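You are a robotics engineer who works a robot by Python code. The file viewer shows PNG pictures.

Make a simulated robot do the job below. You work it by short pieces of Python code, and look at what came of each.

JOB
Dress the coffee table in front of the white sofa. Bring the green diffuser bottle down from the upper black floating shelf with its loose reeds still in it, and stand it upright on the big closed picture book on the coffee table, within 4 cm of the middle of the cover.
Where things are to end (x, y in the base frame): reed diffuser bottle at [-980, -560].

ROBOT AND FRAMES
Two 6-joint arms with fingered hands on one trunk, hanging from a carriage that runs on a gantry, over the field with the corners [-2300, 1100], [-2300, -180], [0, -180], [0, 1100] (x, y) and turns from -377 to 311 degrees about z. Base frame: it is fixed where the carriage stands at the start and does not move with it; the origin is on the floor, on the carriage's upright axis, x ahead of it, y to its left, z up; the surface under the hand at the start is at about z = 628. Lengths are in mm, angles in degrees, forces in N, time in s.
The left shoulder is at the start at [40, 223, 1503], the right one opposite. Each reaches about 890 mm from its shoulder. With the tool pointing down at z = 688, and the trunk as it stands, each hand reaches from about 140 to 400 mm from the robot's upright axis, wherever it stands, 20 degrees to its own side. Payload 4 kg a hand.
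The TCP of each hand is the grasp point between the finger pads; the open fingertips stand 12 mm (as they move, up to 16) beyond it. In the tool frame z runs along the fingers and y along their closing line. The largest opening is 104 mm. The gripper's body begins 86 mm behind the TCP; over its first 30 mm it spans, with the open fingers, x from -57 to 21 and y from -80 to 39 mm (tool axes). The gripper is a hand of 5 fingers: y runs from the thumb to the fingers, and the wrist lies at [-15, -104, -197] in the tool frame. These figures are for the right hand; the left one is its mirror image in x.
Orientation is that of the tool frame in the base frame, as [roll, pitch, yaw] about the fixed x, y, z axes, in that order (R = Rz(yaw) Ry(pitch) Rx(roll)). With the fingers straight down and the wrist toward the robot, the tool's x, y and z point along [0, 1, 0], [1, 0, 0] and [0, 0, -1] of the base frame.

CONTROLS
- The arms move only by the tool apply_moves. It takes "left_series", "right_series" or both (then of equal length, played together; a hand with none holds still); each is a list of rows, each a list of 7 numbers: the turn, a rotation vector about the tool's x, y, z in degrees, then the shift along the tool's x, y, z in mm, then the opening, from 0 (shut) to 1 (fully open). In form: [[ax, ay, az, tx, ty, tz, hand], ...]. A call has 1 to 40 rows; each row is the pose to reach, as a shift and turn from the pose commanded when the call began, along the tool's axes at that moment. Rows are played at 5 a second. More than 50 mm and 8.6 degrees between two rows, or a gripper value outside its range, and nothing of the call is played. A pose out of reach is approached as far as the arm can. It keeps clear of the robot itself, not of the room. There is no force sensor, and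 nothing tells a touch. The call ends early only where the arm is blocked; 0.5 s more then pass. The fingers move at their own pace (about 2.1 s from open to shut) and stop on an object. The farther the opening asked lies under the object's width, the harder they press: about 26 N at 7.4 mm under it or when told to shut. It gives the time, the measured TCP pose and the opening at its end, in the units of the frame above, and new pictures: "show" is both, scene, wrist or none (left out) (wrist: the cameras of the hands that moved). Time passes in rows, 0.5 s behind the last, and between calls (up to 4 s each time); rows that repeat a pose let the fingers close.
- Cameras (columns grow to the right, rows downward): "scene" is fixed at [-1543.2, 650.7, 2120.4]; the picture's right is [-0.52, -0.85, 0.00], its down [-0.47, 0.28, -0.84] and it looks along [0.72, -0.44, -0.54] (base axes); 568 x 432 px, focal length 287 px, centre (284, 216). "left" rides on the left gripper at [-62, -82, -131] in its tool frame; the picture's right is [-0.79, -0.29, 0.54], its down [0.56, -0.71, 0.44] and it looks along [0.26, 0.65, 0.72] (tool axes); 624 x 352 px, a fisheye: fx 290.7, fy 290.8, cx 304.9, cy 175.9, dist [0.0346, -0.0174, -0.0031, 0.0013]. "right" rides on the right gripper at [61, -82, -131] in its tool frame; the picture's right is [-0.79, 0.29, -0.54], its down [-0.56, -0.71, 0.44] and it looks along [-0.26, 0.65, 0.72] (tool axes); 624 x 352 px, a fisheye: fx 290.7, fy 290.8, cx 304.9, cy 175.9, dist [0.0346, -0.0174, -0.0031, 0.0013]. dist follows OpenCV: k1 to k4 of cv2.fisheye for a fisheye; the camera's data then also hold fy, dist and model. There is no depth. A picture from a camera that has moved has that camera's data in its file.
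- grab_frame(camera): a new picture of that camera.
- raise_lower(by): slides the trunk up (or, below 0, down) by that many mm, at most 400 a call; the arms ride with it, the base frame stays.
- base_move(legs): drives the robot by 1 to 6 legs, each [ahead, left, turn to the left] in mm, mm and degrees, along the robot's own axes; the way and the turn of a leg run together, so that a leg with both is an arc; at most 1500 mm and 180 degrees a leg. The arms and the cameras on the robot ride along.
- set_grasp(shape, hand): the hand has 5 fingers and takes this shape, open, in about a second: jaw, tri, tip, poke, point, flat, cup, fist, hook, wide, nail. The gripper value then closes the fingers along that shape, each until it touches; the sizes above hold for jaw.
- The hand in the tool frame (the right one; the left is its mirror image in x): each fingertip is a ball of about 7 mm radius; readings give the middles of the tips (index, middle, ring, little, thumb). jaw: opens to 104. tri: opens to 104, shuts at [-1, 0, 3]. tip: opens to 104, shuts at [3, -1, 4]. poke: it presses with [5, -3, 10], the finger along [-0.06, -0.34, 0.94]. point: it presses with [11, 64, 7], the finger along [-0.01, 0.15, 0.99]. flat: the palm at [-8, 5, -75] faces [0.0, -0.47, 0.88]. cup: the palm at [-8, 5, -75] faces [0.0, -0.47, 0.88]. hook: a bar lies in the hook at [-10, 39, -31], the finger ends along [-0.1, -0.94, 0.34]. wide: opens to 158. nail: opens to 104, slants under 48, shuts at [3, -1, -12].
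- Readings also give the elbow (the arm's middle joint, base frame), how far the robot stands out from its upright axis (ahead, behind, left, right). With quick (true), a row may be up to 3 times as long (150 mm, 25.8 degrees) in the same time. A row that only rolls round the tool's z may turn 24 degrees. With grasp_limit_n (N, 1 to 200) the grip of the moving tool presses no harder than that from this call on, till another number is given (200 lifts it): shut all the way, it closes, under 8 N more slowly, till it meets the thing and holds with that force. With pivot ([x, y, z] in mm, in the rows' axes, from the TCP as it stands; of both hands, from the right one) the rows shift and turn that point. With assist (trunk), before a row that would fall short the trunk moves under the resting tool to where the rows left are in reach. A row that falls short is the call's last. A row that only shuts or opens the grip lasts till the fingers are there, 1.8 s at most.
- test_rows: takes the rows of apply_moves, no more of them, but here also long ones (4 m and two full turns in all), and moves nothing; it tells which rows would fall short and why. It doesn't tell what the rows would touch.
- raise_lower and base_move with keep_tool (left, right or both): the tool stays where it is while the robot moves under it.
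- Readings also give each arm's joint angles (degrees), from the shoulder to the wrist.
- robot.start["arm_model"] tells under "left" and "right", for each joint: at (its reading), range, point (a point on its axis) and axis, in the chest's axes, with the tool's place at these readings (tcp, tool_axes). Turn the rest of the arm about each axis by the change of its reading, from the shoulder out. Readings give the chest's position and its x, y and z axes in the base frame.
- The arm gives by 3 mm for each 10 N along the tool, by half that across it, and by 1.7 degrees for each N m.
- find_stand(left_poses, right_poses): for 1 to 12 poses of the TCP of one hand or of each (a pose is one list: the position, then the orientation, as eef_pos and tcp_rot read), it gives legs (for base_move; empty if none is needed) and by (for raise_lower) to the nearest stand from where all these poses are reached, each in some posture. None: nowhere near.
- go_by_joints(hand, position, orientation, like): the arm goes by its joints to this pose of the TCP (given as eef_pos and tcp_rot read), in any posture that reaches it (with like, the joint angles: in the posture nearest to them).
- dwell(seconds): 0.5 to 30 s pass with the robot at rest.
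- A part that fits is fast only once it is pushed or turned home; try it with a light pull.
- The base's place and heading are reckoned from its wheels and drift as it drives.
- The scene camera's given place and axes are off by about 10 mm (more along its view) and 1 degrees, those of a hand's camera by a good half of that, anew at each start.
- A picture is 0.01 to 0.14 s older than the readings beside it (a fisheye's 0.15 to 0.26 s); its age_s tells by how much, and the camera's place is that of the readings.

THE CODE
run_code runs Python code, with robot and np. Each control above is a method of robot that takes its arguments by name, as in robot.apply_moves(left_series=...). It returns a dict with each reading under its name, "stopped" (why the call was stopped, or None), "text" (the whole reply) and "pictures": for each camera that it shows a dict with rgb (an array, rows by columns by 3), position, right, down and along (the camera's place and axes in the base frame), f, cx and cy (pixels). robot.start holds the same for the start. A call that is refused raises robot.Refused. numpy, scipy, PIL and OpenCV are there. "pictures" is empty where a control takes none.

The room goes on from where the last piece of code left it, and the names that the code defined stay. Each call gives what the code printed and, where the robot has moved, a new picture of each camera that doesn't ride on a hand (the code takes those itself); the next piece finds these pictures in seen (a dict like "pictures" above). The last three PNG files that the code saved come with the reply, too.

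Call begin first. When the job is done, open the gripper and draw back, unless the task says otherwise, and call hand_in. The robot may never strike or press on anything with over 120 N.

Request:
begin()

```text
The code runs in /workdir/runs/start0.
time: 0.0
left_eef_pos: [299.1, 335.9, 981.6]
left_tcp_rot: [-180.0, 0.0, 90.0]
left_finger_gap: 103.7
left_shape: jaw
left_fingertips: [[-10.4, 57.4, 3.3], [10.0, 58.5, 4.5], [30.7, 59.1, 0.2], [55.2, 54.2, -18.9], [0.6, -58.9, 2.0]]
left_joint angles: [-34.6, 19.2, 0.0, 122.4, 7.7, -50.1, 13.3]
left_elbow: [-118.4, 337.6, 1214.6]
right_eef_pos: [591.5, -425.7, 1598.5]
right_tcp_rot: [179.8, -0.1, 90.1]
right_finger_gap: 103.8
right_shape: jaw
right_fingertips: [[10.8, 57.5, 3.2], [-9.3, 59.0, 3.8], [-31.2, 59.0, -0.3], [-55.1, 55.4, -17.4], [-0.5, -58.4, 2.2]]
right_joint angles: [-22.0, 146.7, 0.0, 64.2, -20.2, 54.1, 162.8]
right_elbow: [176.3, -410.1, 1757.0]
trunk travel left (down, up): [-756.0, 44.0]
robot x, y, heading: [3.0, -1.1, 0.1]
stands out: [667.0, 188.0, 401.0, 548.0]
chest position: [0.0, -0.1, 1502.7]
chest axes: [[1.0, 0.0, 0.0], [0.0, 1.0, 0.0], [0.0, 0.0, 1.0]]
at 0 s; pictures: scene
```

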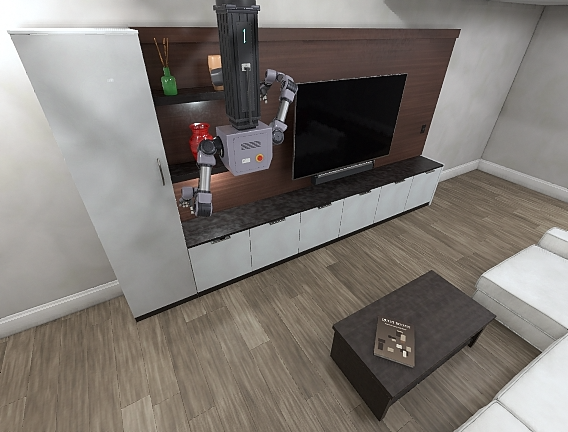

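```python
from PIL import Image
import json
print(robot.start.keys())
for k,v in robot.start.items():
    if k not in('pictures','text'): print(k, v)
def save(p,name,scale=2,box=None):
    im=Image.fromarray(p['rgb'])
    if box: im=im.crop(box)
    im=im.resize((int(im.width*scale),int(im.height*scale)),Image.BICUBIC); im.save(name)
s=robot.start['pictures']['scene']
print({k:v for k,v in s.items() if k!='rgb'})
save(s,'a.png',5,(120,0,320,230))
L=robot.grab_frame(camera='left'); R=robot.grab_frame(camera='right')
print(L['text'], L['pictures'].keys())
save(L['pictures']['left'],'b.png',2); save(R['pictures']['right'],'c.png',2)
print({k:v for k,v in L['pictures']['left'].items() if k!='rgb'})
```

```text
dict_keys(['stopped', 'text', 'time', 'left_eef_pos', 'left_tcp_rot', 'left_finger_gap', 'left_shape', 'left_fingertips', 'left_joint angles', 'left_elbow', 'right_eef_pos', 'right_tcp_rot', 'right_finger_gap', 'right_shape', 'right_fingertips', 'right_joint angles', 'right_elbow', 'trunk travel left (down, up)', 'robot x, y, heading', 'stands out', 'chest position', 'chest axes', 'pictures', 'arm_model'])
stopped None
time 0.0
left_eef_pos [299.1, 335.9, 981.6]
left_tcp_rot [-180.0, 0.0, 90.0]
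left_finger_gap 103.7
left_shape jaw
left_fingertips [[-10.4, 57.4, 3.3], [10.0, 58.5, 4.5], [30.7, 59.1, 0.2], [55.2, 54.2, -18.9], [0.6, -58.9, 2.0]]
left_joint angles [-34.6, 19.2, 0.0, 122.4, 7.7, -50.1, 13.3]
left_elbow [-118.4, 337.6, 1214.6]
right_eef_pos [591.5, -425.7, 1598.5]
right_tcp_rot [179.8, -0.1, 90.1]
right_finger_gap 103.8
right_shape jaw
right_fingertips [[10.8, 57.5, 3.2], [-9.3, 59.0, 3.8], [-31.2, 59.0, -0.3], [-55.1, 55.4, -17.4], [-0.5, -58.4, 2.2]]
right_joint angles [-22.0, 146.7, 0.0, 64.2, -20.2, 54.1, 162.8]
right_elbow [176.3, -410.1, 1757.0]
trunk travel left (down, up) [-756.0, 44.0]
robot x, y, heading [3.0, -1.1, 0.1]
stands out [667.0, 188.0, 401.0, 548.0]
chest position [0.0, -0.1, 1502.7]
chest axes [[1.0, 0.0, 0.0], [0.0, 1.0, 0.0], [0.0, 0.0, 1.0]]
arm_model {'left': {'at': [-34.64, 19.16, 0.0, 122.39, 7.73, -50.05, 13.28], 'range': [[-66.0, 170.0], [-23.0, 147.0], [0.0, 0.0], [2.0, 144.0], [-164.0, 164.0], [-115.0, 115.0], [-172.0, 172.0]], 'point': [[40.0, 152.4, 0.0], [40.0, 223.0, 0.0], [-15.4, 256.9, -80.2], [-119.9, 335.9, -284.6], [-23.1, 326.9, -320.0], [194.6, 350.9, -324.7], [227.7, 350.9, -368.6]], 'axis': [[0.0, -1.0, 0.0], [0.8228, 0.0, -0.5684], [0.0, 0.0, 0.0], [-0.1865, -0.9446, -0.27], [-0.9824, 0.1758, 0.0636], [-0.1831, -0.9733, -0.1384], [-0.602, -0.0003, 0.7985]], 'slides': [False, False, False, False, False, False, False], 'tcp': [299.1, 336.0, -521.9], 'tool_axes': [[-0.0003, 1.0, 0.0001], [1.0, 0.0003, 0.0002], [0.0002, 0.0001, -1.0]]}, 'right': {'at': [-21.97, 146.68, 0.0, 64.23, -20.19, 54.11, 162.76], 'range': [[-66.0, 170.0], [-23.0, 147.0], [0.0, 0.0], [2.0, 144.0], [-164.0, 164.0], [-115.0, 115.0], [-172.0, 172.0]], 'point': [[40.0, -152.3, 0.0], [40.0, -223.0, 0.0], [72.3, -279.7, 80.0], [175.7, -412.0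, 255.4], [268.0, -450.6, 281.4], [486.6, -441.0, 292.7], [519.8, -440.9, 248.9]], 'axis': [[0.0, -1.0, 0.0], [-0.9274, 0.0, 0.3742], [0.0, 0.0, 0.0], [0.2056, 0.8356, 0.5094], [0.9711, -0.2388, -0.0001], [0.2349, 0.955, 0.1812], [0.6042, 0.0026, -0.7968]], 'slides': [False, False, False, False, False, False, False], 'tcp': [591.6, -425.4, 95.8], 'tool_axes': [[-0.0014, 1.0, 0.0022], [1.0, 0.0014, 0.003], [0.003, 0.0022, -1.0]]}}
{'position': array([-1543.2,   650.7,  2120.4]), 'right': array([-0.5213, -0.8534,  0.    ]), 'down': array([-0.465 ,  0.284 , -0.8385]), 'along': array([ 0.7156, -0.4371, -0.5448]), 'f': 286.9, 'cx': 284.0, 'cy': 216.0, 'age_s': 0.063}
taken dict_keys(['left'])
{'position': array([ 217. ,  274.3, 1113. ]), 'right': array([-0.2867, -0.7885, -0.5441]), 'down': array([-0.7063,  0.5577, -0.4361]), 'along': array([ 0.6473,  0.2593, -0.7168]), 'f': 290.7, 'cx': 304.9, 'cy': 175.9, 'fy': 290.8, 'dist': array([ 0.0346, -0.0174, -0.0031,  0.0013]), 'model': 'fisheye', 'age_s': 0.249}
at 0 s; pictures: a.png, b.png, c.png
```

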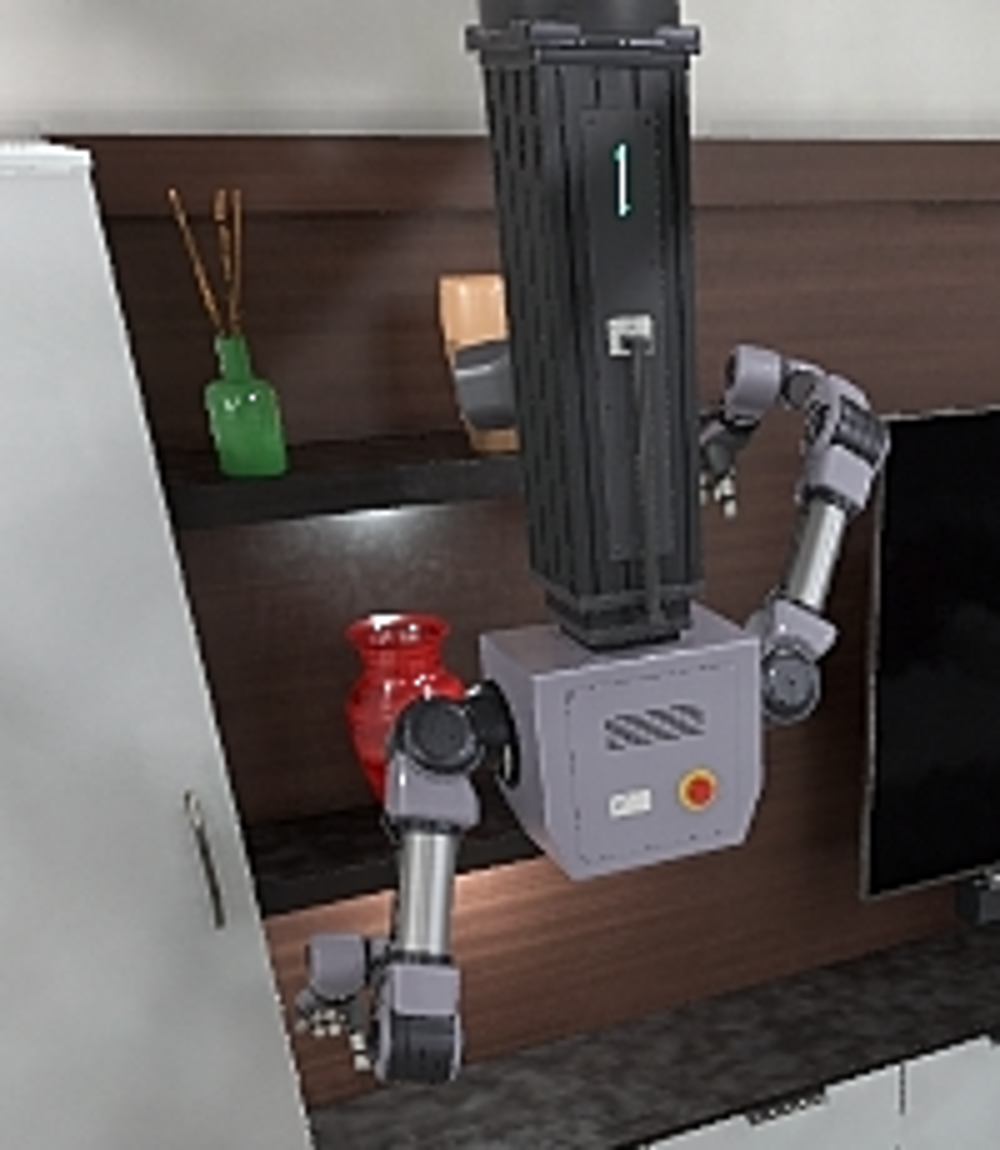

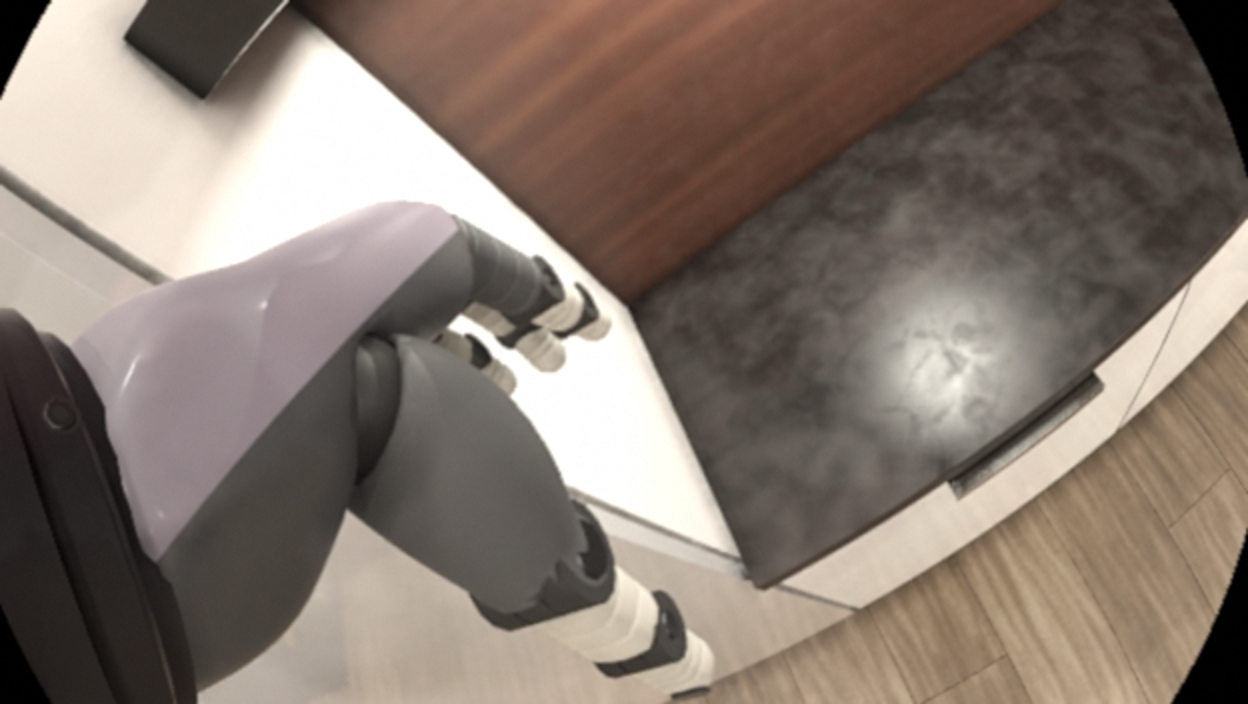

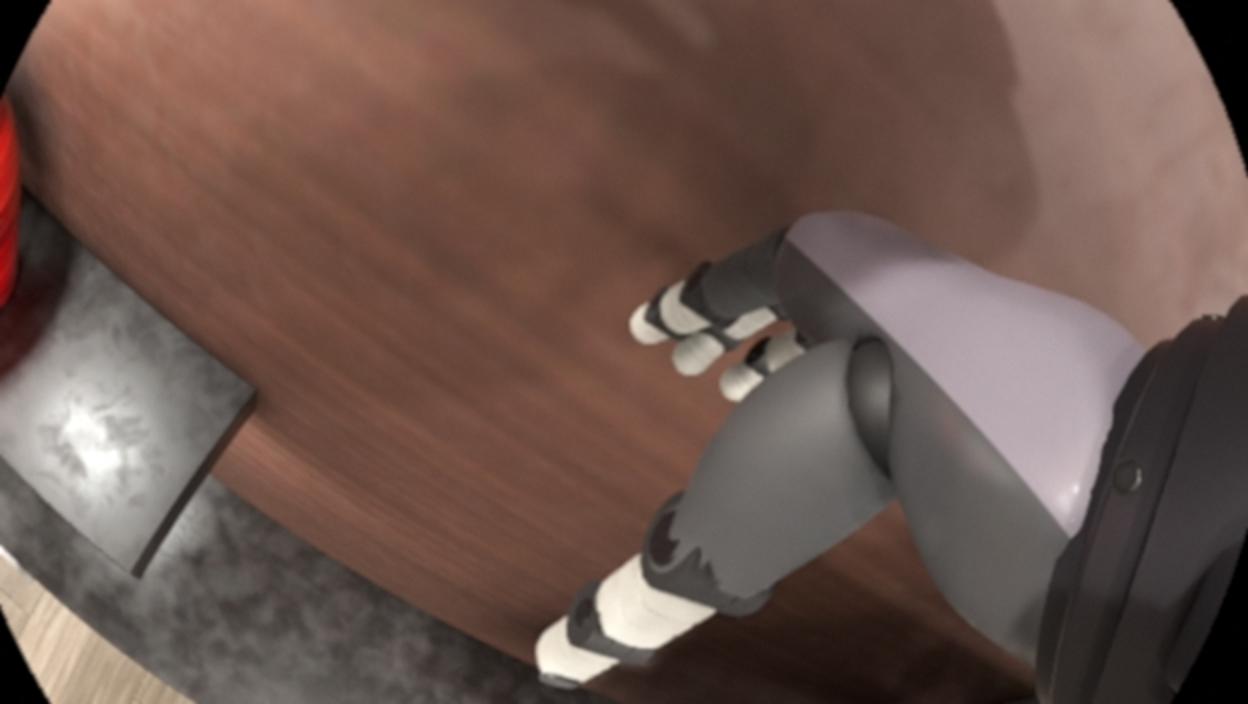

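```python
import cv2
from scipy.spatial.transform import Rotation as Rot
np.set_printoptions(precision=1,suppress=True)
def ray(p,u,v):
    x=(u-p['cx'])/p['f']; y=(v-p['cy'])/p.get('fy',p['f'])
    if p.get('model')=='fisheye':
        rd=np.hypot(x,y); th=rd; k=p['dist']
        for i in range(20):
            th=rd/(1+k[0]*th**2+k[1]*th**4+k[2]*th**6+k[3]*th**8)
        d=np.array([x/max(rd,1e-9)*np.sin(th),y/max(rd,1e-9)*np.sin(th),np.cos(th)])
    else: d=np.array([x,y,1.])
    d=d[0]*p['right']+d[1]*p['down']+d[2]*p['along']
    return np.array(p['position'],float),d/np.linalg.norm(d)
def proj(p,X):
    d=np.array(X,float)-p['position']; c=np.array([d@p['right'],d@p['down'],d@p['along']])
    if p.get('model')=='fisheye':
        r=np.hypot(c[0],c[1]); th=np.arctan2(r,c[2]); k=p['dist']
        rd=th*(1+k[0]*th**2+k[1]*th**4+k[2]*th**6+k[3]*th**8)
        return np.array([p['cx']+p['f']*rd*c[0]/r,p['cy']+p['fy']*rd*c[1]/r])
    return np.array([p['cx']+p['f']*c[0]/c[2],p['cy']+p['f']*c[1]/c[2]])
def hit(p,u,v,ax,val):
    o,d=ray(p,u,v); return o+d*(val-o[ax])/d[ax]
def tri(obs):
    A=np.zeros((3,3));b=np.zeros(3);rs=[]
    for p,u,v in obs:
        o,d=ray(p,u,v); M=np.eye(3)-np.outer(d,d); A+=M;b+=M@o; rs.append((o,M))
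    X=np.linalg.solve(A,b); return X,[round(float(np.linalg.norm(M@(X-o))),1) for o,M in rs]
S0=s; L0=L['pictures']['left']; R0=R['pictures']['right']
for n,(u,v) in dict(cabL=(136,321),cabR=(197,297),lowR=(430,205),tabl1=(381,421),tabl2=(331,357)).items(): print(n,hit(s,u,v,2,0))
print('bottle');
for x in (550,600,650,700,750,800): print(hit(s,170.5,94.5,0,x),hit(s,166,68,0,x),hit(s,165,38,0,x))
for z in (350,400,450): print(z,hit(s,395,342,2,z),[hit(s,*q,2,z) for q in [(332,324),(432,270),(496,316),(394,398)]])
print(hit(L0,316,152,2,628),hit(L0,380,293,2,628),hit(L0,600,125,2,628))
save(s,'a.png',5,(320,255,520,432))
```

```text
cabL [484.2 917.3   0. ]
cabR [471.  384.5   0. ]
lowR [  393.1 -2998.5     0. ]
tabl1 [-1159.3  -318.2     0. ]
tabl2 [-653.1 -318.4    0. ]
bottle
[ 550.   239.5 1765.5] [ 550.   234.5 1919.6] [ 550.   205.9 2078.2]
[ 600.   229.7 1757. ] [ 600.   224.6 1914.8] [ 600.   195.3 2077.2]
[ 650.   219.9 1748.5] [ 650.   214.6 1910. ] [ 650.   184.6 2076.2]
[ 700.   210.1 1740. ] [ 700.   204.7 1905.2] [ 700.   174.  2075.2]
[ 750.   200.2 1731.6] [ 750.   194.7 1900.4] [ 750.   163.4 2074.2]
[ 800.   190.4 1723.1] [ 800.   184.8 1895.6] [ 800.   152.8 2073.2]
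350 [-942.7 -595.2  350. ] [array([-610.4, -322.5,  350. ]), array([ -638.2, -1425.2,   350. ]), array([-1187.2, -1398.2,   350. ]), array([-1180.2,  -309.8,   350. ])]
400 [-959.7 -560.   400. ] [array([-636.8, -295. ,  400. ]), array([ -663.8, -1366.6,   400. ]), array([-1197.3, -1340.3,   400. ]), array([-1190.5,  -282.7,   400. ])]
450 [-976.6 -524.8  450. ] [array([-663.1, -267.5,  450. ]), array([ -689.3, -1308. ,   450. ]), array([-1207.3, -1282.4,   450. ]), array([-1200.7,  -255.5,   450. ])]
[697.  400.9 628. ] [337.2 403.6 628. ] [ 345.2 -105.4  628. ]
at 0 s; pictures: a.png
```

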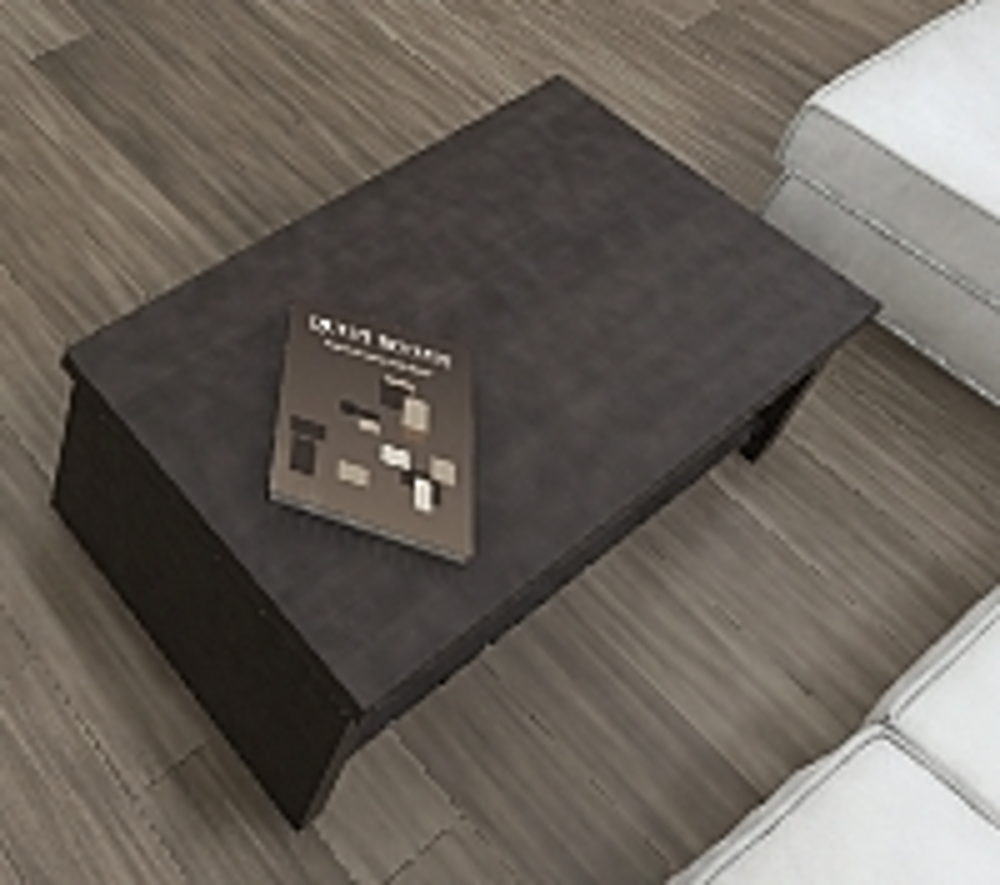

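```python
save(s,'a.png',7,(130,160,270,310))
save(s,'b.png',10,(140,25,230,115))
print(tri([(s,187,247),(L0,380,293)]))
print(hit(R0,128,196,2,1300),hit(R0,69,287,2,1300))
```

```text
(array([318.4, 385.6, 712.1]), [4.7, 4.7])
[ 660.4 -270.4 1300. ] [ 500.1 -273.5 1300. ]
at 0 s; pictures: a.png, b.png
```

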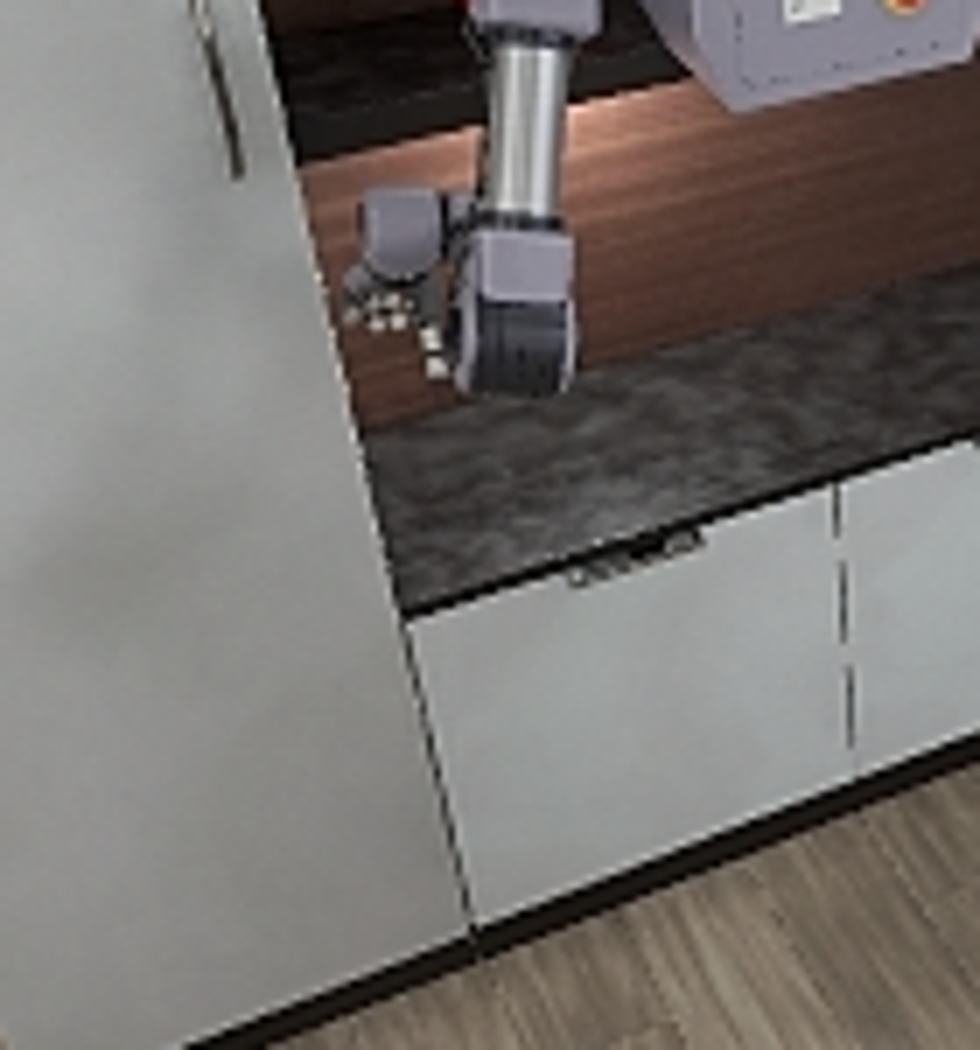

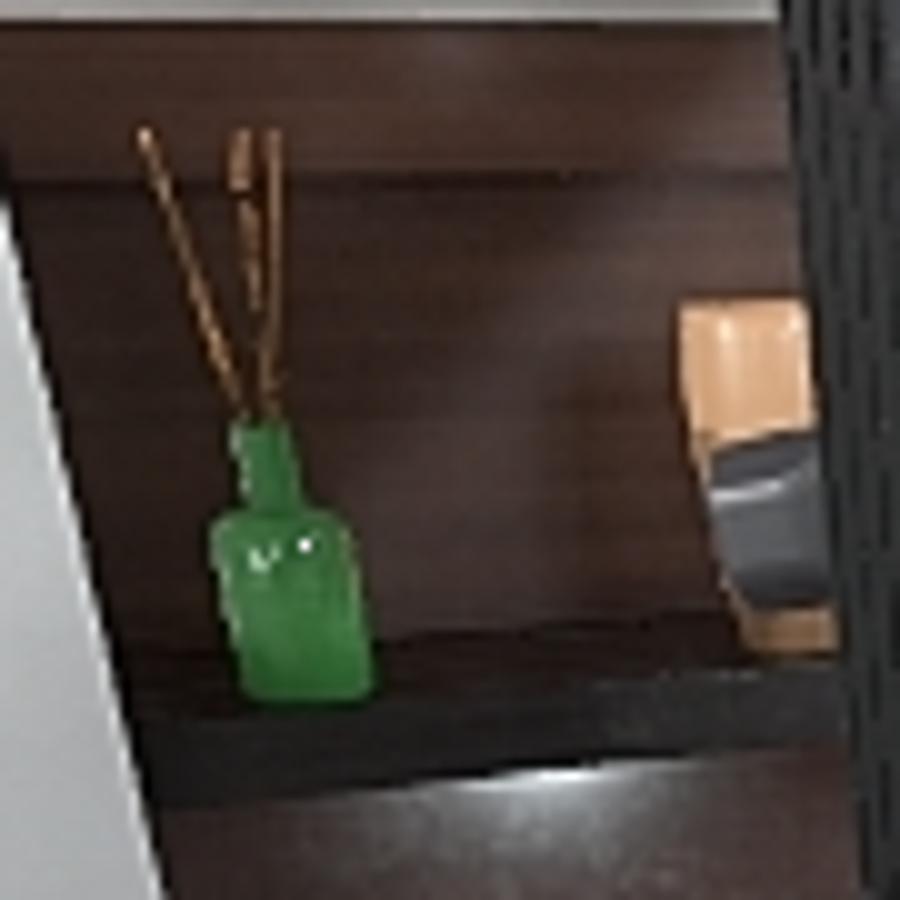

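```python
def Rm(rpy): return Rot.from_euler('xyz',rpy,degrees=True).as_matrix()
def tips(st,h):
    return np.array(st[h+'_eef_pos'])+np.array(st[h+'_fingertips'])@Rm(st[h+'_tcp_rot']).T
from PIL import ImageDraw
def mark(p,name,pts,scale=2,box=None,col=(255,0,0),gamma=1):
    rgb=p['rgb'] if gamma==1 else (255*(p['rgb']/255.)**gamma).astype(np.uint8)
    im=Image.fromarray(rgb)
    if box: im=im.crop(box)
    else: box=(0,0)
    im=im.resize((int(im.width*scale),int(im.height*scale)),Image.BICUBIC); d=ImageDraw.Draw(im)
    for X in pts:
        u,v=proj(p,X); u=(u+.5-box[0])*scale; v=(v+.5-box[1])*scale
        d.ellipse([u-3,v-3,u+3,v+3],outline=col)
    im.save(name)
st=robot.start
mark(s,'a.png',list(tips(st,'left'))+list(tips(st,'right'))+[st['left_elbow'],st['right_elbow'],[40,223,1503],[40,-223,1503]],6,(160,55,310,230))
mark(L0,'b.png',tips(st,'left'))
print(tips(st,'left'))
```

```text
[[ 356.5  325.5  978.3]
 [ 357.6  345.9  977.1]
 [ 358.2  366.6  981.4]
 [ 353.3  391.1 1000.5]
 [ 240.2  336.5  979.6]]
at 0 s; pictures: a.png, b.png
```

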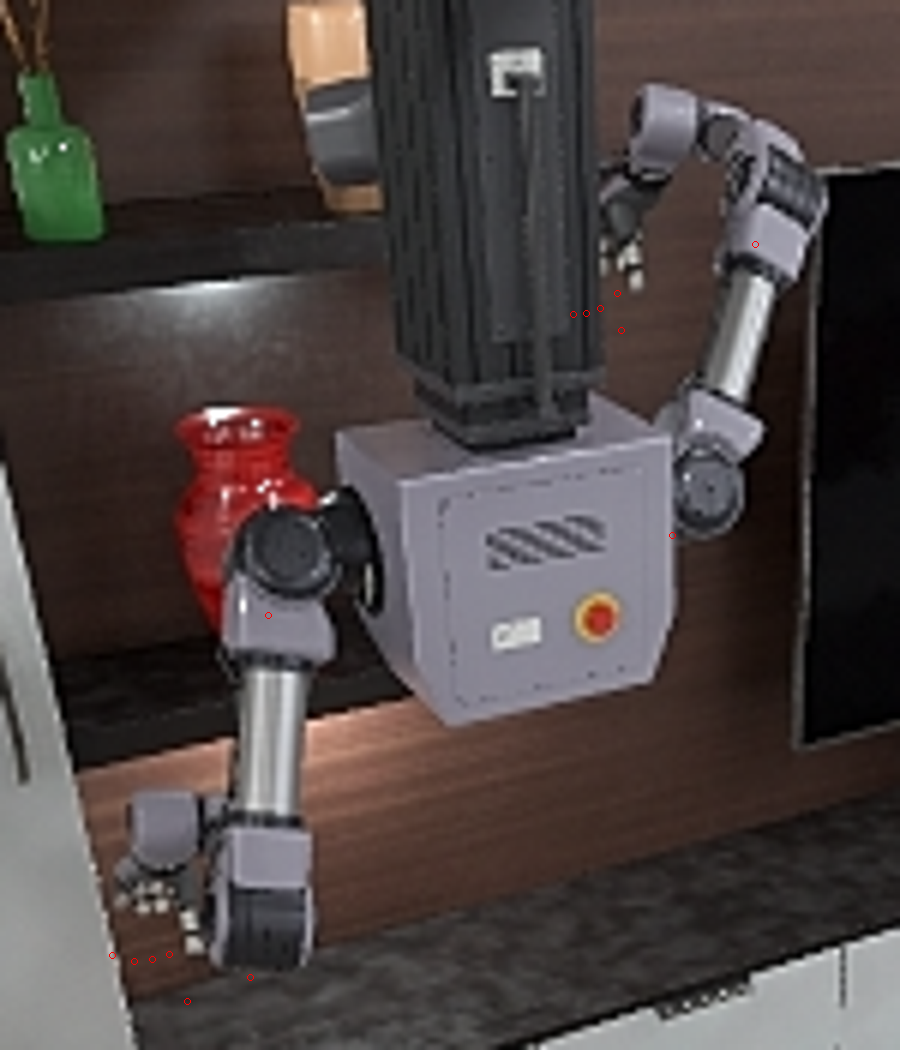

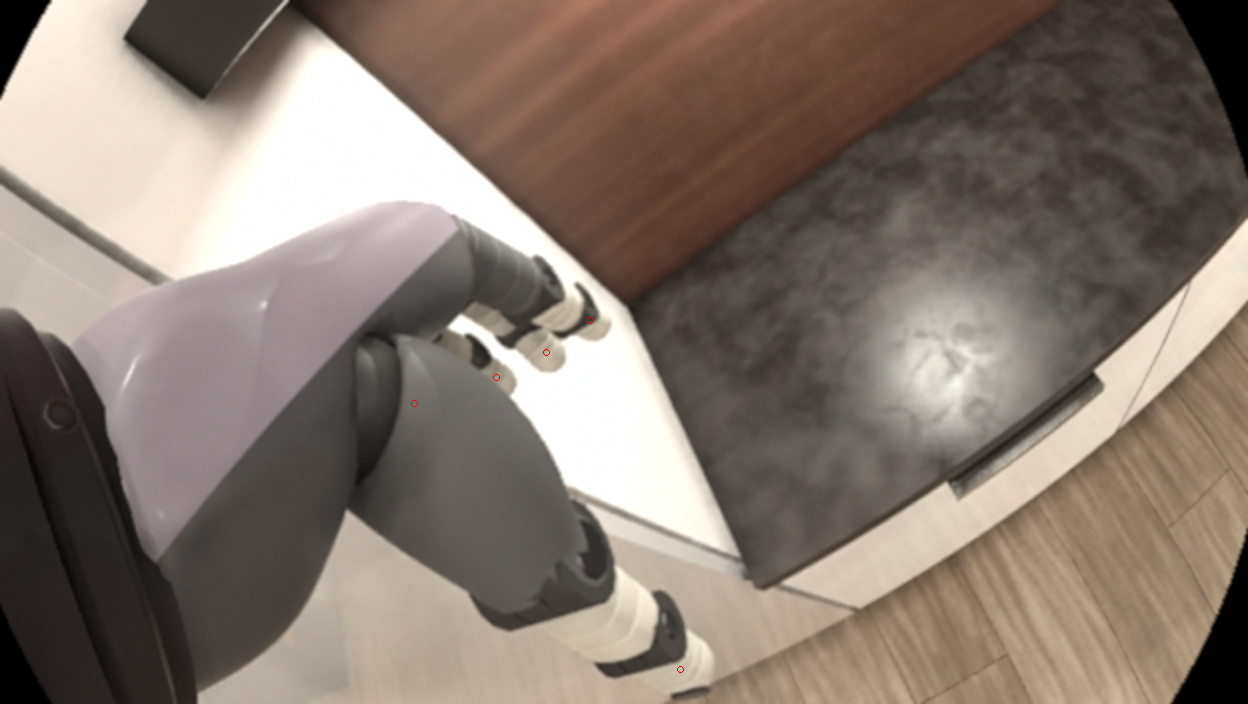

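```python
from scipy.optimize import least_squares
corr=[(tips(st,'left')[4],(192.0,211.8)),(tips(st,'right')[4],(265.5,101.5)),(tips(st,'left')[2],(183.2,205.3)),([337,403,628],(187.3,246.8))]
def adj(p,x):
    q=dict(p); Rr=Rot.from_rotvec(np.radians(x[:3])).as_matrix()
    for k in('right','down','along'): q[k]=Rr@p[k]
    q['position']=p['position']+x[3:6]; return q
def fit():
    f=lambda x: np.concatenate([proj(adj(S0,x),X)-uv for X,uv in corr]+[x[:3]/1.2,x[3:]/12])
    r=least_squares(f,np.zeros(6)); print(r.x,r.fun); return r.x
xs=fit(); s=adj(S0,xs)
for n,(u,v) in dict(cabL=(136,321),cabR=(197,297),lowR=(430,205),tabl1=(380,421),tabl2=(330.5,356)).items(): print(n,hit(s,u,v,2,0))
for x in (550,600,650,700): print(hit(s,170.5,94.5,0,x),hit(s,166,67,0,x),hit(s,165,38,0,x))
for z in (350,400,450): print(z,hit(s,395,340,2,z),[hit(s,*q,2,z) for q in [(332,326),(432,270),(496,316),(392,398)]])
```

```text
[ 0.1  1.4  0.6 -3.3  3.3 -4.9] [-0.2  0.8  0.1 -0.3 -0.1  0.5  0.2 -0.8  0.1  1.2  0.5 -0.3  0.3 -0.4]
cabL [374.7 938.1   0. ]
cabR [367.  418.6   0. ]
lowR [  324.1 -2873.9     0. ]
tabl1 [-1204.5  -295.4     0. ]
tabl2 [-702.2 -291.7    0. ]
[ 550.   264.6 1706. ] [ 550.   258.9 1866.7] [ 550.   232.  2020.3]
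[ 600.   255.3 1696.3] [ 600.   249.5 1860.8] [ 600.  222. 2018.]
[ 650.   246.  1686.5] [ 650.   240.1 1854.8] [ 650.   211.9 2015.8]
[ 700.   236.7 1676.7] [ 700.   230.6 1848.9] [ 700.   201.8 2013.5]
350 [-973.7 -579.7  350. ] [array([-675.1, -280.9,  350. ]), array([ -678.5, -1374.9,   350. ]), array([-1215.8, -1369.7,   350. ]), array([-1214.5,  -282.3,   350. ])]
400 [-989.9 -544.7  400. ] [array([-699.8, -254.4,  400. ]), array([ -703.1, -1317.5,   400. ]), array([-1225.2, -1312.4,   400. ]), array([-1223.9,  -255.8,   400. ])]
450 [-1006.2  -509.8   450. ] [array([-724.5, -227.9,  450. ]), array([ -727.7, -1260. ,   450. ]), array([-1234.5, -1255.1,   450. ]), array([-1233.3,  -229.3,   450. ])]
at 0 s; pictures: none, as the robot has not moved
```

```python
AM=robot.start['arm_model']
def fk(h,q):
    m=AM[h]; T=np.eye(4); pts=[]
    for i in range(7):
        a=np.array(m['axis'][i]); p=np.array(m['point'][i])
        pts.append((T@np.r_[p,1])[:3])
        if np.linalg.norm(a)<.5: continue
        Rr=Rot.from_rotvec(a/np.linalg.norm(a)*np.radians(q[i]-m['at'][i])).as_matrix()
        Ti=np.eye(4); Ti[:3,:3]=Rr; Ti[:3,3]=p-Rr@p; T=T@Ti
    return (T@np.r_[m['tcp'],1])[:3], T[:3,:3]@np.array(m['tool_axes']).T, np.array(pts)
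idx=[0,1,3,4,5,6]
def ik(h,p,Rt,q0):
    m=AM[h]; lo=np.array([m['range'][i][0] for i in idx]); hi=np.array([m['range'][i][1] for i in idx])
    def full(x): q=np.zeros(7); q[idx]=x; return q
    def f(x):
        P,Rr,_=fk(h,full(x)); return np.r_[P-p,300*Rot.from_matrix(Rr@Rt.T).as_rotvec()]
    r=least_squares(f,np.clip(np.array(q0)[idx],lo+.1,hi-.1),bounds=(lo,hi),max_nfev=60)
    return full(r.x),np.linalg.norm(r.fun)
rng=np.random.default_rng(0)
def ikall(h,p,Rt,n=25):
    m=AM[h]; out=[]
    for i in range(n):
        q0=[rng.uniform(a,b) for a,b in m['range']]
        q,e=ik(h,p,Rt,q0)
        if e<2 and not any(np.abs(q-o).max()<3 for o in out): out.append(q)
    return out
def Rside(yaw,pitch=0):  # left hand, index on top, fingers along heading yaw, pitch>0 = fingers down
    R0_=np.array([[0,0,-1],[0,1,0],[1,0,0]],float).T
    return Rot.from_euler('z',yaw,degrees=True).as_matrix()@Rot.from_euler('y',pitch,degrees=True).as_matrix()@R0_
print(np.linalg.det(Rside(0)), Rot.from_matrix(Rside(0)).as_euler('xyz',degrees=True))
for p,yaw in [((590,255,210),0),((590,255,210),15),((590,255,210),-15),((690,255,210),0),((450,255,210),0),((590,100,210),0),((550,200,-300),0),((550,200,-100),0),((550,200,0),0)]:
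    print(p,yaw)
    for q in ikall('left',np.array(p,float),Rside(yaw)): print('   ',q,fk('left',q)[2][[3,5,6]].round().tolist())
```

```text
1.0 [-0. 90.  0.]
(590, 255, 210) 0
    [ 64.1  -6.4   0.  122.6 137.2  93.1 -96.7] [[361.0, 184.0, -122.0], [393.0, 151.0, 195.0], [437.0, 184.0, 195.0]]
(590, 255, 210) 15
    [ 63.7 -20.5   0.  116.6 109.9  82.2 -94.6] [[342.0, 103.0, -116.0], [427.0, 103.0, 195.0], [460.0, 146.0, 195.0]]
(590, 255, 210) -15
    [ 66.1 -17.2   0.  112.2 -37.7 -85.2  85. ] [[353.0, 121.0, -106.0], [372.0, 205.0, 195.0], [423.0, 226.0, 195.0]]
(690, 255, 210) 0
    [ 69.8 -16.7   0.   82.3 -57.6 -69.7 109.3] [[360.0, 124.0, -85.0], [493.0, 151.0, 195.0], [537.0, 184.0, 195.0]]
    [ 68.6  -4.1   0.  101.2 138.6  81.3 -84.4] [[370.0, 198.0, -97.0], [493.0, 151.0, 195.0], [537.0, 184.0, 195.0]]
(450, 255, 210) 0
(590, 100, 210) 0
(550, 200, -300) 0
(550, 200, -100) 0
(550, 200, 0) 0
at 0 s; pictures: none, as the robot has not moved
```

```python
import warnings; warnings.filterwarnings('ignore')
for z in (220,-150,-320):
  for x,y,yaw in [(600,380,0),(650,420,0),(550,450,0),(600,350,-20),(550,450,20),(450,450,0)]:
    print((x,y,z),yaw)
    for q in ikall('left',np.array((x,y,z),float),Rside(yaw),14): print('   ',q,fk('left',q)[2][[3,5]].round().tolist())
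```

```text
(600, 380, 220) 0
    [ 67.8   0.5   0.  104.7 -36.7 -84.1  94.6] [[370.0, 226.0, -102.0], [403.0, 276.0, 205.0]]
(650, 420, 220) 0
    [ 69.2   7.1   0.   93.7 -31.3 -76.7 100.9] [[370.0, 265.0, -93.0], [453.0, 316.0, 205.0]]
(550, 450, 220) 0
    [ 65.5  17.1   0.  113.7 -21.2 -92.7  96.5] [[352.0, 324.0, -109.0], [353.0, 346.0, 205.0]]
    [   2.2  133.8    0.   123.9   29.1  -64.5 -156.9] [[61.0, 472.0, 239.0], [353.0, 346.0, 205.0]]
(600, 350, 220) -20
    [  66.8   36.5    0.   111.4 -163.2   88.3  -76.3] [[306.0, 428.0, -81.0], [379.0, 319.0, 205.0]]
    [  -3.8  142.9    0.   118.5   16.6  -43.1 -140.1] [[88.0, 430.0, 272.0], [379.0, 319.0, 205.0]]
    [ 66.7   8.4   0.  113.   -9.3 -90.5  93.3] [[365.0, 273.0, -107.0], [379.0, 319.0, 205.0]]
(550, 450, 220) 20
    [ 66.5  25.6   0.  119.  146.5 101.8 -85.9] [[337.0, 372.0, -96.0], [400.0, 284.0, 205.0]]
    [ 67.4   5.2   0.  102.5 -52.4 -85.4  99.1] [[368.0, 254.0, -104.0], [400.0, 284.0, 205.0]]
(450, 450, 220) 0
    [  23.3  143.7    0.   123.5 -126.1   56.3    5.5] [[-42.0, 427.0, 267.0], [253.0, 346.0, 205.0]]
    [  65.8   67.8    0.   128.  -152.4  104.7  -57.3] [[171.0, 542.0, -26.0], [253.0, 346.0, 205.0]]
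    [  66.    26.3    0.   130.9  -13.4 -110.9   95.7] [[334.0, 375.0, -98.0], [253.0, 346.0, 205.0]]
(600, 380, -150) 0
    [ 11.8   4.    0.  106.  -55.  -46.  139.6] [[140.0, 247.0, -330.0], [403.0, 276.0, -165.0]]
    [ 11.   25.7   0.  122.6 147.9  63.6 -45.4] [[129.0, 372.0, -299.0], [403.0, 276.0, -165.0]]
(650, 420, -150) 0
    [ 18.1  28.5   0.  110.2 150.9  57.4 -43.5] [[163.0, 387.0, -278.0], [453.0, 316.0, -165.0]]
    [ 19.   10.5   0.   94.2 -52.4 -43.4 145.2] [[178.0, 286.0, -310.0], [453.0, 316.0, -165.0]]
(550, 450, -150) 0
    [ -57.6  128.4    0.   120.5   -9.   -94.8 -115.9] [[236.0, 493.0, 89.0], [353.0, 346.0, -165.0]]
    [  1.   51.7   0.  127.  157.3  69.6 -24.4] [[74.0, 493.0, -213.0], [353.0, 346.0, -165.0]]
    [  1.7  23.1   0.  113.6 -44.4 -51.1 149.5] [[79.0, 358.0, -316.0], [353.0, 346.0, -165.0]]
(600, 350, -150) -20
    [  7.6  10.6   0.  113.7 -25.9 -37.3 122. ] [[115.0, 286.0, -331.0], [379.0, 319.0, -165.0]]
    [ -59.5  140.2    0.   115.4  -17.7  -85.  -108.4] [[283.0, 443.0, 108.0], [379.0, 319.0, -165.0]]
(550, 450, -150) 20
    [  9.9  26.    0.  125.  133.6  79.6 -41.3] [[123.0, 374.0, -300.0], [400.0, 284.0, -165.0]]
    [ 11.2   8.8   0.  105.  -66.  -62.9 150.5] [[136.0, 275.0, -328.0], [400.0, 284.0, -165.0]]
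(450, 450, -150) 0
    [-22.   41.8   0.  129.4 -46.9 -62.6 170.3] [[-28.0, 452.0, -249.0], [253.0, 346.0, -165.0]]
    [-22.1  83.4   0.  142.8 158.4  90.1   8.2] [[53.0, 565.0, -48.0], [253.0, 346.0, -165.0]]
(600, 380, -320) 0
    [   3.7    8.2    0.    80.8  -89.2  -36.  -170.8] [[92.0, 272.0, -338.0], [403.0, 276.0, -335.0]]
    [  2.1  14.    0.  103.9 122.1  42.9 -23.3] [[83.0, 306.0, -333.0], [403.0, 276.0, -335.0]]
(650, 420, -320) 0
    [  12.7   12.6    0.    68.5  -90.5  -33.3 -164.6] [[143.0, 298.0, -321.0], [453.0, 316.0, -335.0]]
    [ 11.   17.6   0.   91.9 123.7  39.4 -20.4] [[132.0, 327.0, -316.0], [453.0, 316.0, -335.0]]
(550, 450, -320) 0
    [  -4.9   20.     0.    86.7  -80.7  -36.6 -166.5] [[42.0, 341.0, -325.0], [353.0, 346.0, -335.0]]
    [ -6.4  29.4   0.  108.7 129.   47.  -13.6] [[37.0, 392.0, -301.0], [353.0, 346.0, -335.0]]
(600, 350, -320) -20
    [ -1.4  24.5   0.  104.1 140.2  25.5 -27.4] [[63.0, 366.0, -314.0], [379.0, 319.0, -335.0]]
    [  -0.3   17.1    0.    83.6  -95.3  -16.4 -156.7] [[68.0, 324.0, -329.0], [379.0, 319.0, -335.0]]
(550, 450, -320) 20
    [  1.5  14.2   0.  104.9 113.6  62.  -18.2] [[79.0, 307.0, -333.0], [400.0, 284.0, -335.0]]
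(450, 450, -320) 0
    [-24.8  38.2   0.  122.9 125.5  56.6  -2.4] [[-46.0, 436.0, -258.0], [253.0, 346.0, -335.0]]
    [ -23.2   26.2    0.   100.9  -79.8  -43.6 -160.4] [[-54.0, 375.0, -296.0], [253.0, 346.0, -335.0]]
at 0 s; pictures: none, as the robot has not moved
```

```python
def brief(r):
    global st
    st=r
    for k in('stopped','time','left_eef_pos','left_tcp_rot','left_finger_gap','left_joint angles','left_elbow','right_eef_pos','right_tcp_rot','right_joint angles','right_elbow','robot x, y, heading','chest position','trunk travel left (down, up)','stands out'):
        if k in r: print(k,r[k],end='; ')
    print()
    return r
r=brief(robot.base_move(legs=[[-450,0,0]]))
print(r['text'][:400])
for p,yaw in [((650,380,220),15),((650,350,220),15),((650,330,220),10),((600,380,220),15),((650,380,220),5),((650,380,0),15),((600,380,-300),15),((500,400,-300),15)]:
    q,e=ik('left',np.array(p,float),Rside(yaw),[66.5,25.6,0,119,146.5,101.8,-85.9]); print(p,yaw,q,round(e,1),fk('left',q)[2][[3,5]].round().tolist())
```

```text
stopped None; time 2.8; left_eef_pos [-145.4, 337.0, 982.4]; left_tcp_rot [-180.0, 0.0, 90.1]; left_finger_gap 103.6; left_joint angles [-34.6, 19.2, 0.0, 122.4, 7.7, -50.0, 13.3]; left_elbow [-565.9, 334.6, 1219.2]; right_eef_pos [148.1, -425.5, 1598.3]; right_tcp_rot [179.8, -0.1, 90.2]; right_joint angles [-22.0, 146.7, 0.0, 64.3, -20.2, 54.1, 162.8]; right_elbow [-268.0, -409.6, 1761.0]; robot x, y, heading [-439.7, -1.3, -0.0]; chest position [-443.3, -1.8, 1503.2]; trunk travel left (down, up) [-756.0, 44.0]; stands out [667.0, 188.0, 401.0, 548.0]; 
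time: 2.8
left_eef_pos: [-145.4, 337.0, 982.4]
left_tcp_rot: [-180.0, 0.0, 90.1]
left_finger_gap: 103.6
left_shape: jaw
left_fingertips: [[-10.4, 57.4, 3.3], [10.0, 58.5, 4.5], [30.7, 59.1, 0.2], [55.2, 54.2, -18.9], [0.6, -58.9, 2.0]]
left_joint angles: [-34.6, 19.2, 0.0, 122.4, 7.7, -50.0, 13.3]
left_elbow: [-565.9, 334.6, 1219.2]
right_eef_pos: [148.1, -425.5, 1598.3]
right_tcp_rot: [179.8, -0.
(650, 380, 220) 15 [ 69.6   8.3   0.  103.4 135.7  87.2 -83.2] 0.0 [[370.0, 272.0, -90.0], [487.0, 228.0, 205.0]]
(650, 350, 220) 15 [ 69.4   2.6   0.  104.1 130.3  86.5 -84.5] 0.0 [[372.0, 238.0, -92.0], [487.0, 198.0, 205.0]]
(650, 330, 220) 10 [ 68.9   2.5   0.  106.2 135.3  87.2 -85.9] 0.0 [[372.0, 238.0, -96.0], [474.0, 193.0, 205.0]]
(600, 380, 220) 15 [ 67.4  10.2   0.  114.2 137.5  94.1 -88.4] 0.0 [[364.0, 284.0, -102.0], [437.0, 228.0, 205.0]]
(650, 380, 220) 5 [ 68.9  16.4   0.  105.5 153.5  88.3 -82.7] 0.0 [[359.0, 320.0, -91.0], [463.0, 259.0, 205.0]]
(650, 380, 0) 15 [ 38.    9.5   0.  114.8 132.8  76.8 -65.4] 0.0 [[273.0, 280.0, -249.0], [487.0, 228.0, -15.0]]
(600, 380, -300) 15 [  7.6   4.    0.  102.6 108.8  55.5 -24.7] 0.0 [[116.0, 247.0, -336.0], [437.0, 228.0, -315.0]]
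(500, 400, -300) 15 [ -8.9  10.9   0.  120.  114.   60.1 -23.9] 0.0 [[18.0, 288.0, -339.0], [337.0, 248.0, -315.0]]
at 3 s; pictures: scene
```

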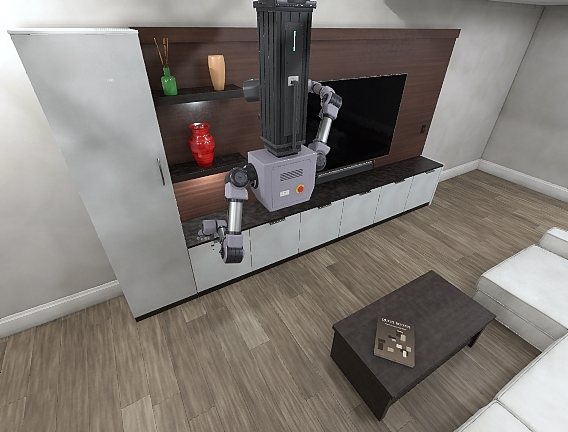

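```python
def rpy(Rr): return [float(a) for a in Rot.from_matrix(Rr).as_euler('xyz',degrees=True)]
r=brief(robot.base_move(legs=[[-220,-120,0]]))
r=brief(robot.raise_lower(by=30))
c=np.array(r['chest position'])
P=c+[600,380,250]
q,e=ik('left',P-c,Rside(12),[67,10,0,114,137,94,-88]); print(q,e)
r=brief(robot.go_by_joints(hand='left',position=P.tolist(),orientation=rpy(Rside(12)),like=q.tolist()))
print(Rm(r['left_tcp_rot']).round(3).tolist())
L1=robot.grab_frame(camera='left')['pictures']['left']; save(L1,'a.png',2)
```

```text
stopped None; time 4.8; left_eef_pos [-364.8, 216.6, 980.9]; left_tcp_rot [-179.9, 0.0, 90.2]; left_finger_gap 103.6; left_joint angles [-34.6, 19.1, 0.0, 122.4, 7.7, -50.0, 13.3]; left_elbow [-781.3, 214.4, 1218.8]; right_eef_pos [-70.4, -545.6, 1598.8]; right_tcp_rot [179.8, -0.1, 90.2]; right_joint angles [-22.0, 146.7, 0.0, 64.3, -20.2, 54.1, 162.8]; right_elbow [-486.9, -529.6, 1760.4]; robot x, y, heading [-659.8, -122.1, 0.4]; chest position [-663.5, -119.8, 1503.0]; trunk travel left (down, up) [-756.0, 44.0]; stands out [667.0, 188.0, 401.0, 548.0]; 
stopped None; time 5.8; left_eef_pos [-365.1, 215.5, 1010.5]; left_tcp_rot [-179.9, 0.0, 90.2]; left_finger_gap 103.6; left_joint angles [-34.8, 19.4, 0.0, 122.9, 7.7, -50.4, 13.6]; left_elbow [-783.2, 217.0, 1246.2]; right_eef_pos [-71.8, -545.3, 1629.2]; right_tcp_rot [179.8, -0.1, 90.2]; right_joint angles [-22.0, 146.8, 0.0, 63.7, -20.0, 54.6, 162.6]; right_elbow [-485.5, -528.5, 1784.0]; robot x, y, heading [-664.3, -124.3, 0.5]; chest position [-663.4, -120.9, 1530.3]; trunk travel left (down, up) [-786.0, 14.0]; stands out [667.0, 188.0, 403.0, 548.0]; 
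[ 72.2  12.2   0.  111.5 142.6  95.5 -89.5] 1.6881207494959818e-13
stopped None; time 9.8; left_eef_pos [-63.2, 259.0, 1779.7]; left_tcp_rot [-54.6, 89.6, -42.4]; left_finger_gap 103.7; left_joint angles [71.7, 11.8, 0.0, 111.9, 142.1, 95.4, -89.2]; left_elbow [-295.9, 174.3, 1456.2]; right_eef_pos [-71.8, -545.3, 1629.4]; right_tcp_rot [179.8, -0.1, 90.2]; right_joint angles [-22.0, 146.7, 0.0, 64.2, -20.2, 54.2, 162.7]; right_elbow [-487.8, -532.7, 1791.2]; robot x, y, heading [-664.3, -124.3, 0.5]; chest position [-662.9, -121.0, 1533.1]; trunk travel left (down, up) [-786.0, 14.0]; stands out [667.0, 94.0, 449.0, 548.0]; 
[[0.005, -0.211, 0.977], [-0.005, 0.977, 0.211], [-1.0, -0.006, 0.004]]
at 10 s; pictures: scene, a.png
```

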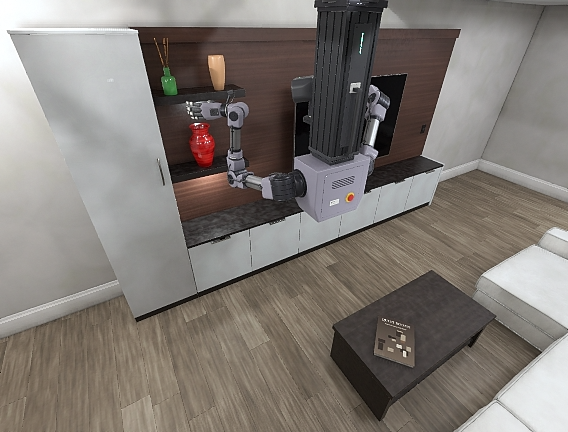

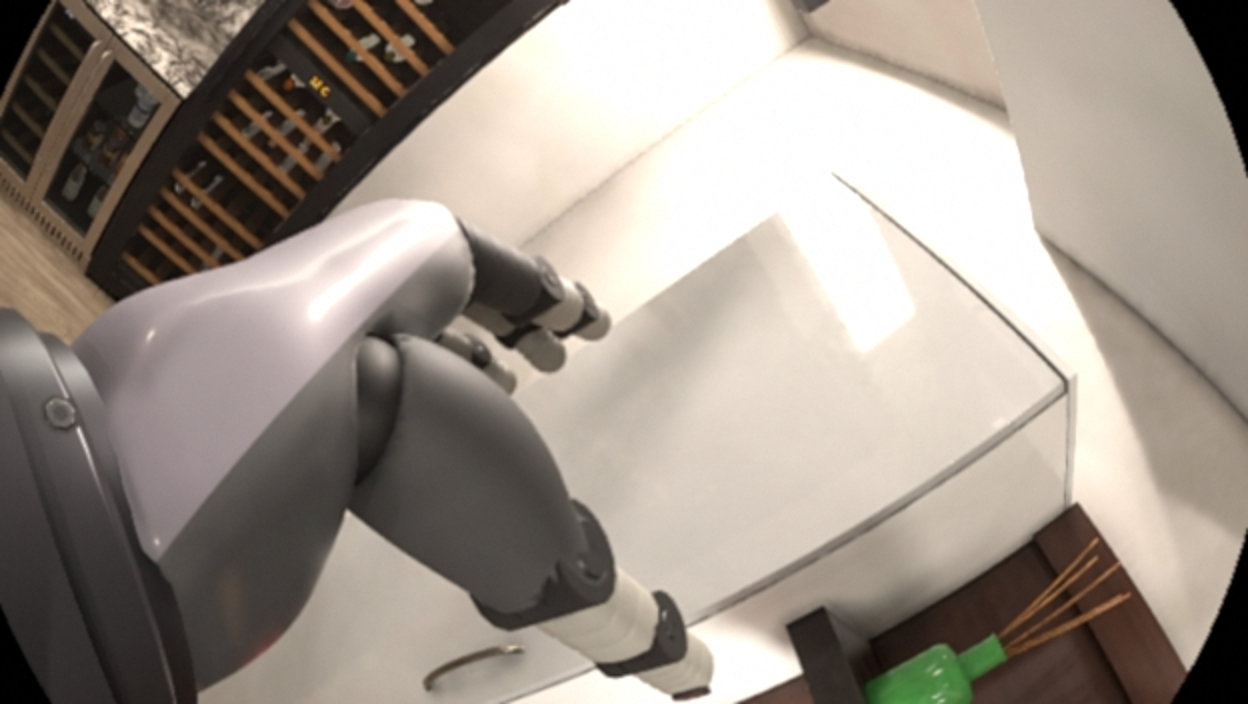

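```python
cmd={'left':(P.copy(),Rside(12)),'right':(np.array(r['right_eef_pos']),Rm(r['right_tcp_rot']))}
grip={'left':1.0,'right':1.0}
def pose(h): return np.array(st[h+'_eef_pos']),Rm(st[h+'_tcp_rot'])
def rows(h,P1,R1,g=None,step=30,astep=5,nmin=1,ease=False):
    P0,R0_=pose(h)
    if R1 is None: R1=R0_
    if P1 is None: P1=P0
    dp=R0_.T@(np.array(P1,float)-P0); rv=np.degrees(Rot.from_matrix(R0_.T@R1).as_rotvec())
    n=max(nmin,int(np.ceil(max(np.linalg.norm(dp)/step,np.linalg.norm(rv)/astep)*(1.57 if ease else 1))))
    g=grip[h] if g is None else g
    ts=[(i+1)/n for i in range(n)]
    if ease: ts=[.5-.5*np.cos(np.pi*t) for t in ts]
    return [[float(a) for a in np.r_[rv*t,dp*t,g]] for t in ts]
def move(h,P1=None,R1=None,g=None,step=30,astep=5,nmin=1,ease=False,test=False,quiet=False,**kw):
    global st
    rw=rows(h,P1,R1,g,step,astep,nmin,ease)
    if test: 
        t=robot.test_rows(**{h+'_series':rw}); print(t['text']); return t
    if g is not None: grip[h]=g
    r=robot.apply_moves(**{h+'_series':rw},**kw); st=r
    if not quiet: print('stopped',r['stopped'],h,r[h+'_eef_pos'],'z',Rm(r[h+'_tcp_rot'])[:,2].round(3).tolist(),'x',Rm(r[h+'_tcp_rot'])[:,0].round(3).tolist(),'gap',r[h+'_finger_gap'],r[h+'_joint angles'],'elbow',r[h+'_elbow'],'chest',r['chest position'])
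    return r
def grab(c):
    p=robot.grab_frame(camera=c)['pictures'][c]
    return adj(p,xs) if c=='scene' else p
r=brief(robot.base_move(legs=[[280,0,0]]))
L2=grab('left'); save(L2,'a.png',2)
move('left',[230,230,1800],Rside(-3),test=True)
```

```text
stopped None; time 11.9; left_eef_pos [215.7, 258.6, 1780.7]; left_tcp_rot [-44.2, 89.6, -32.0]; left_finger_gap 103.7; left_joint angles [71.8, 11.8, 0.0, 111.8, 142.1, 95.3, -89.2]; left_elbow [-14.5, 170.9, 1454.9]; right_eef_pos [209.0, -544.2, 1628.2]; right_tcp_rot [179.8, -0.1, 90.2]; right_joint angles [-22.0, 146.7, 0.0, 64.2, -20.2, 54.2, 162.7]; right_elbow [-208.6, -532.7, 1789.0]; robot x, y, heading [-382.7, -118.5, 0.1]; chest position [-382.9, -120.8, 1532.4]; trunk travel left (down, up) [-786.0, 14.0]; stands out [667.0, 94.0, 449.0, 548.0]; 
every row is in reach
left fingertips at the last pose, as now bent (base frame): [[237.0, 288.0, 1811.0], [238.0, 289.0, 1790.0], [234.0, 289.0, 1769.0], [215.0, 286.0, 1745.0], [229.0, 171.0, 1800.0]]
at 12 s; pictures: scene, a.png
```

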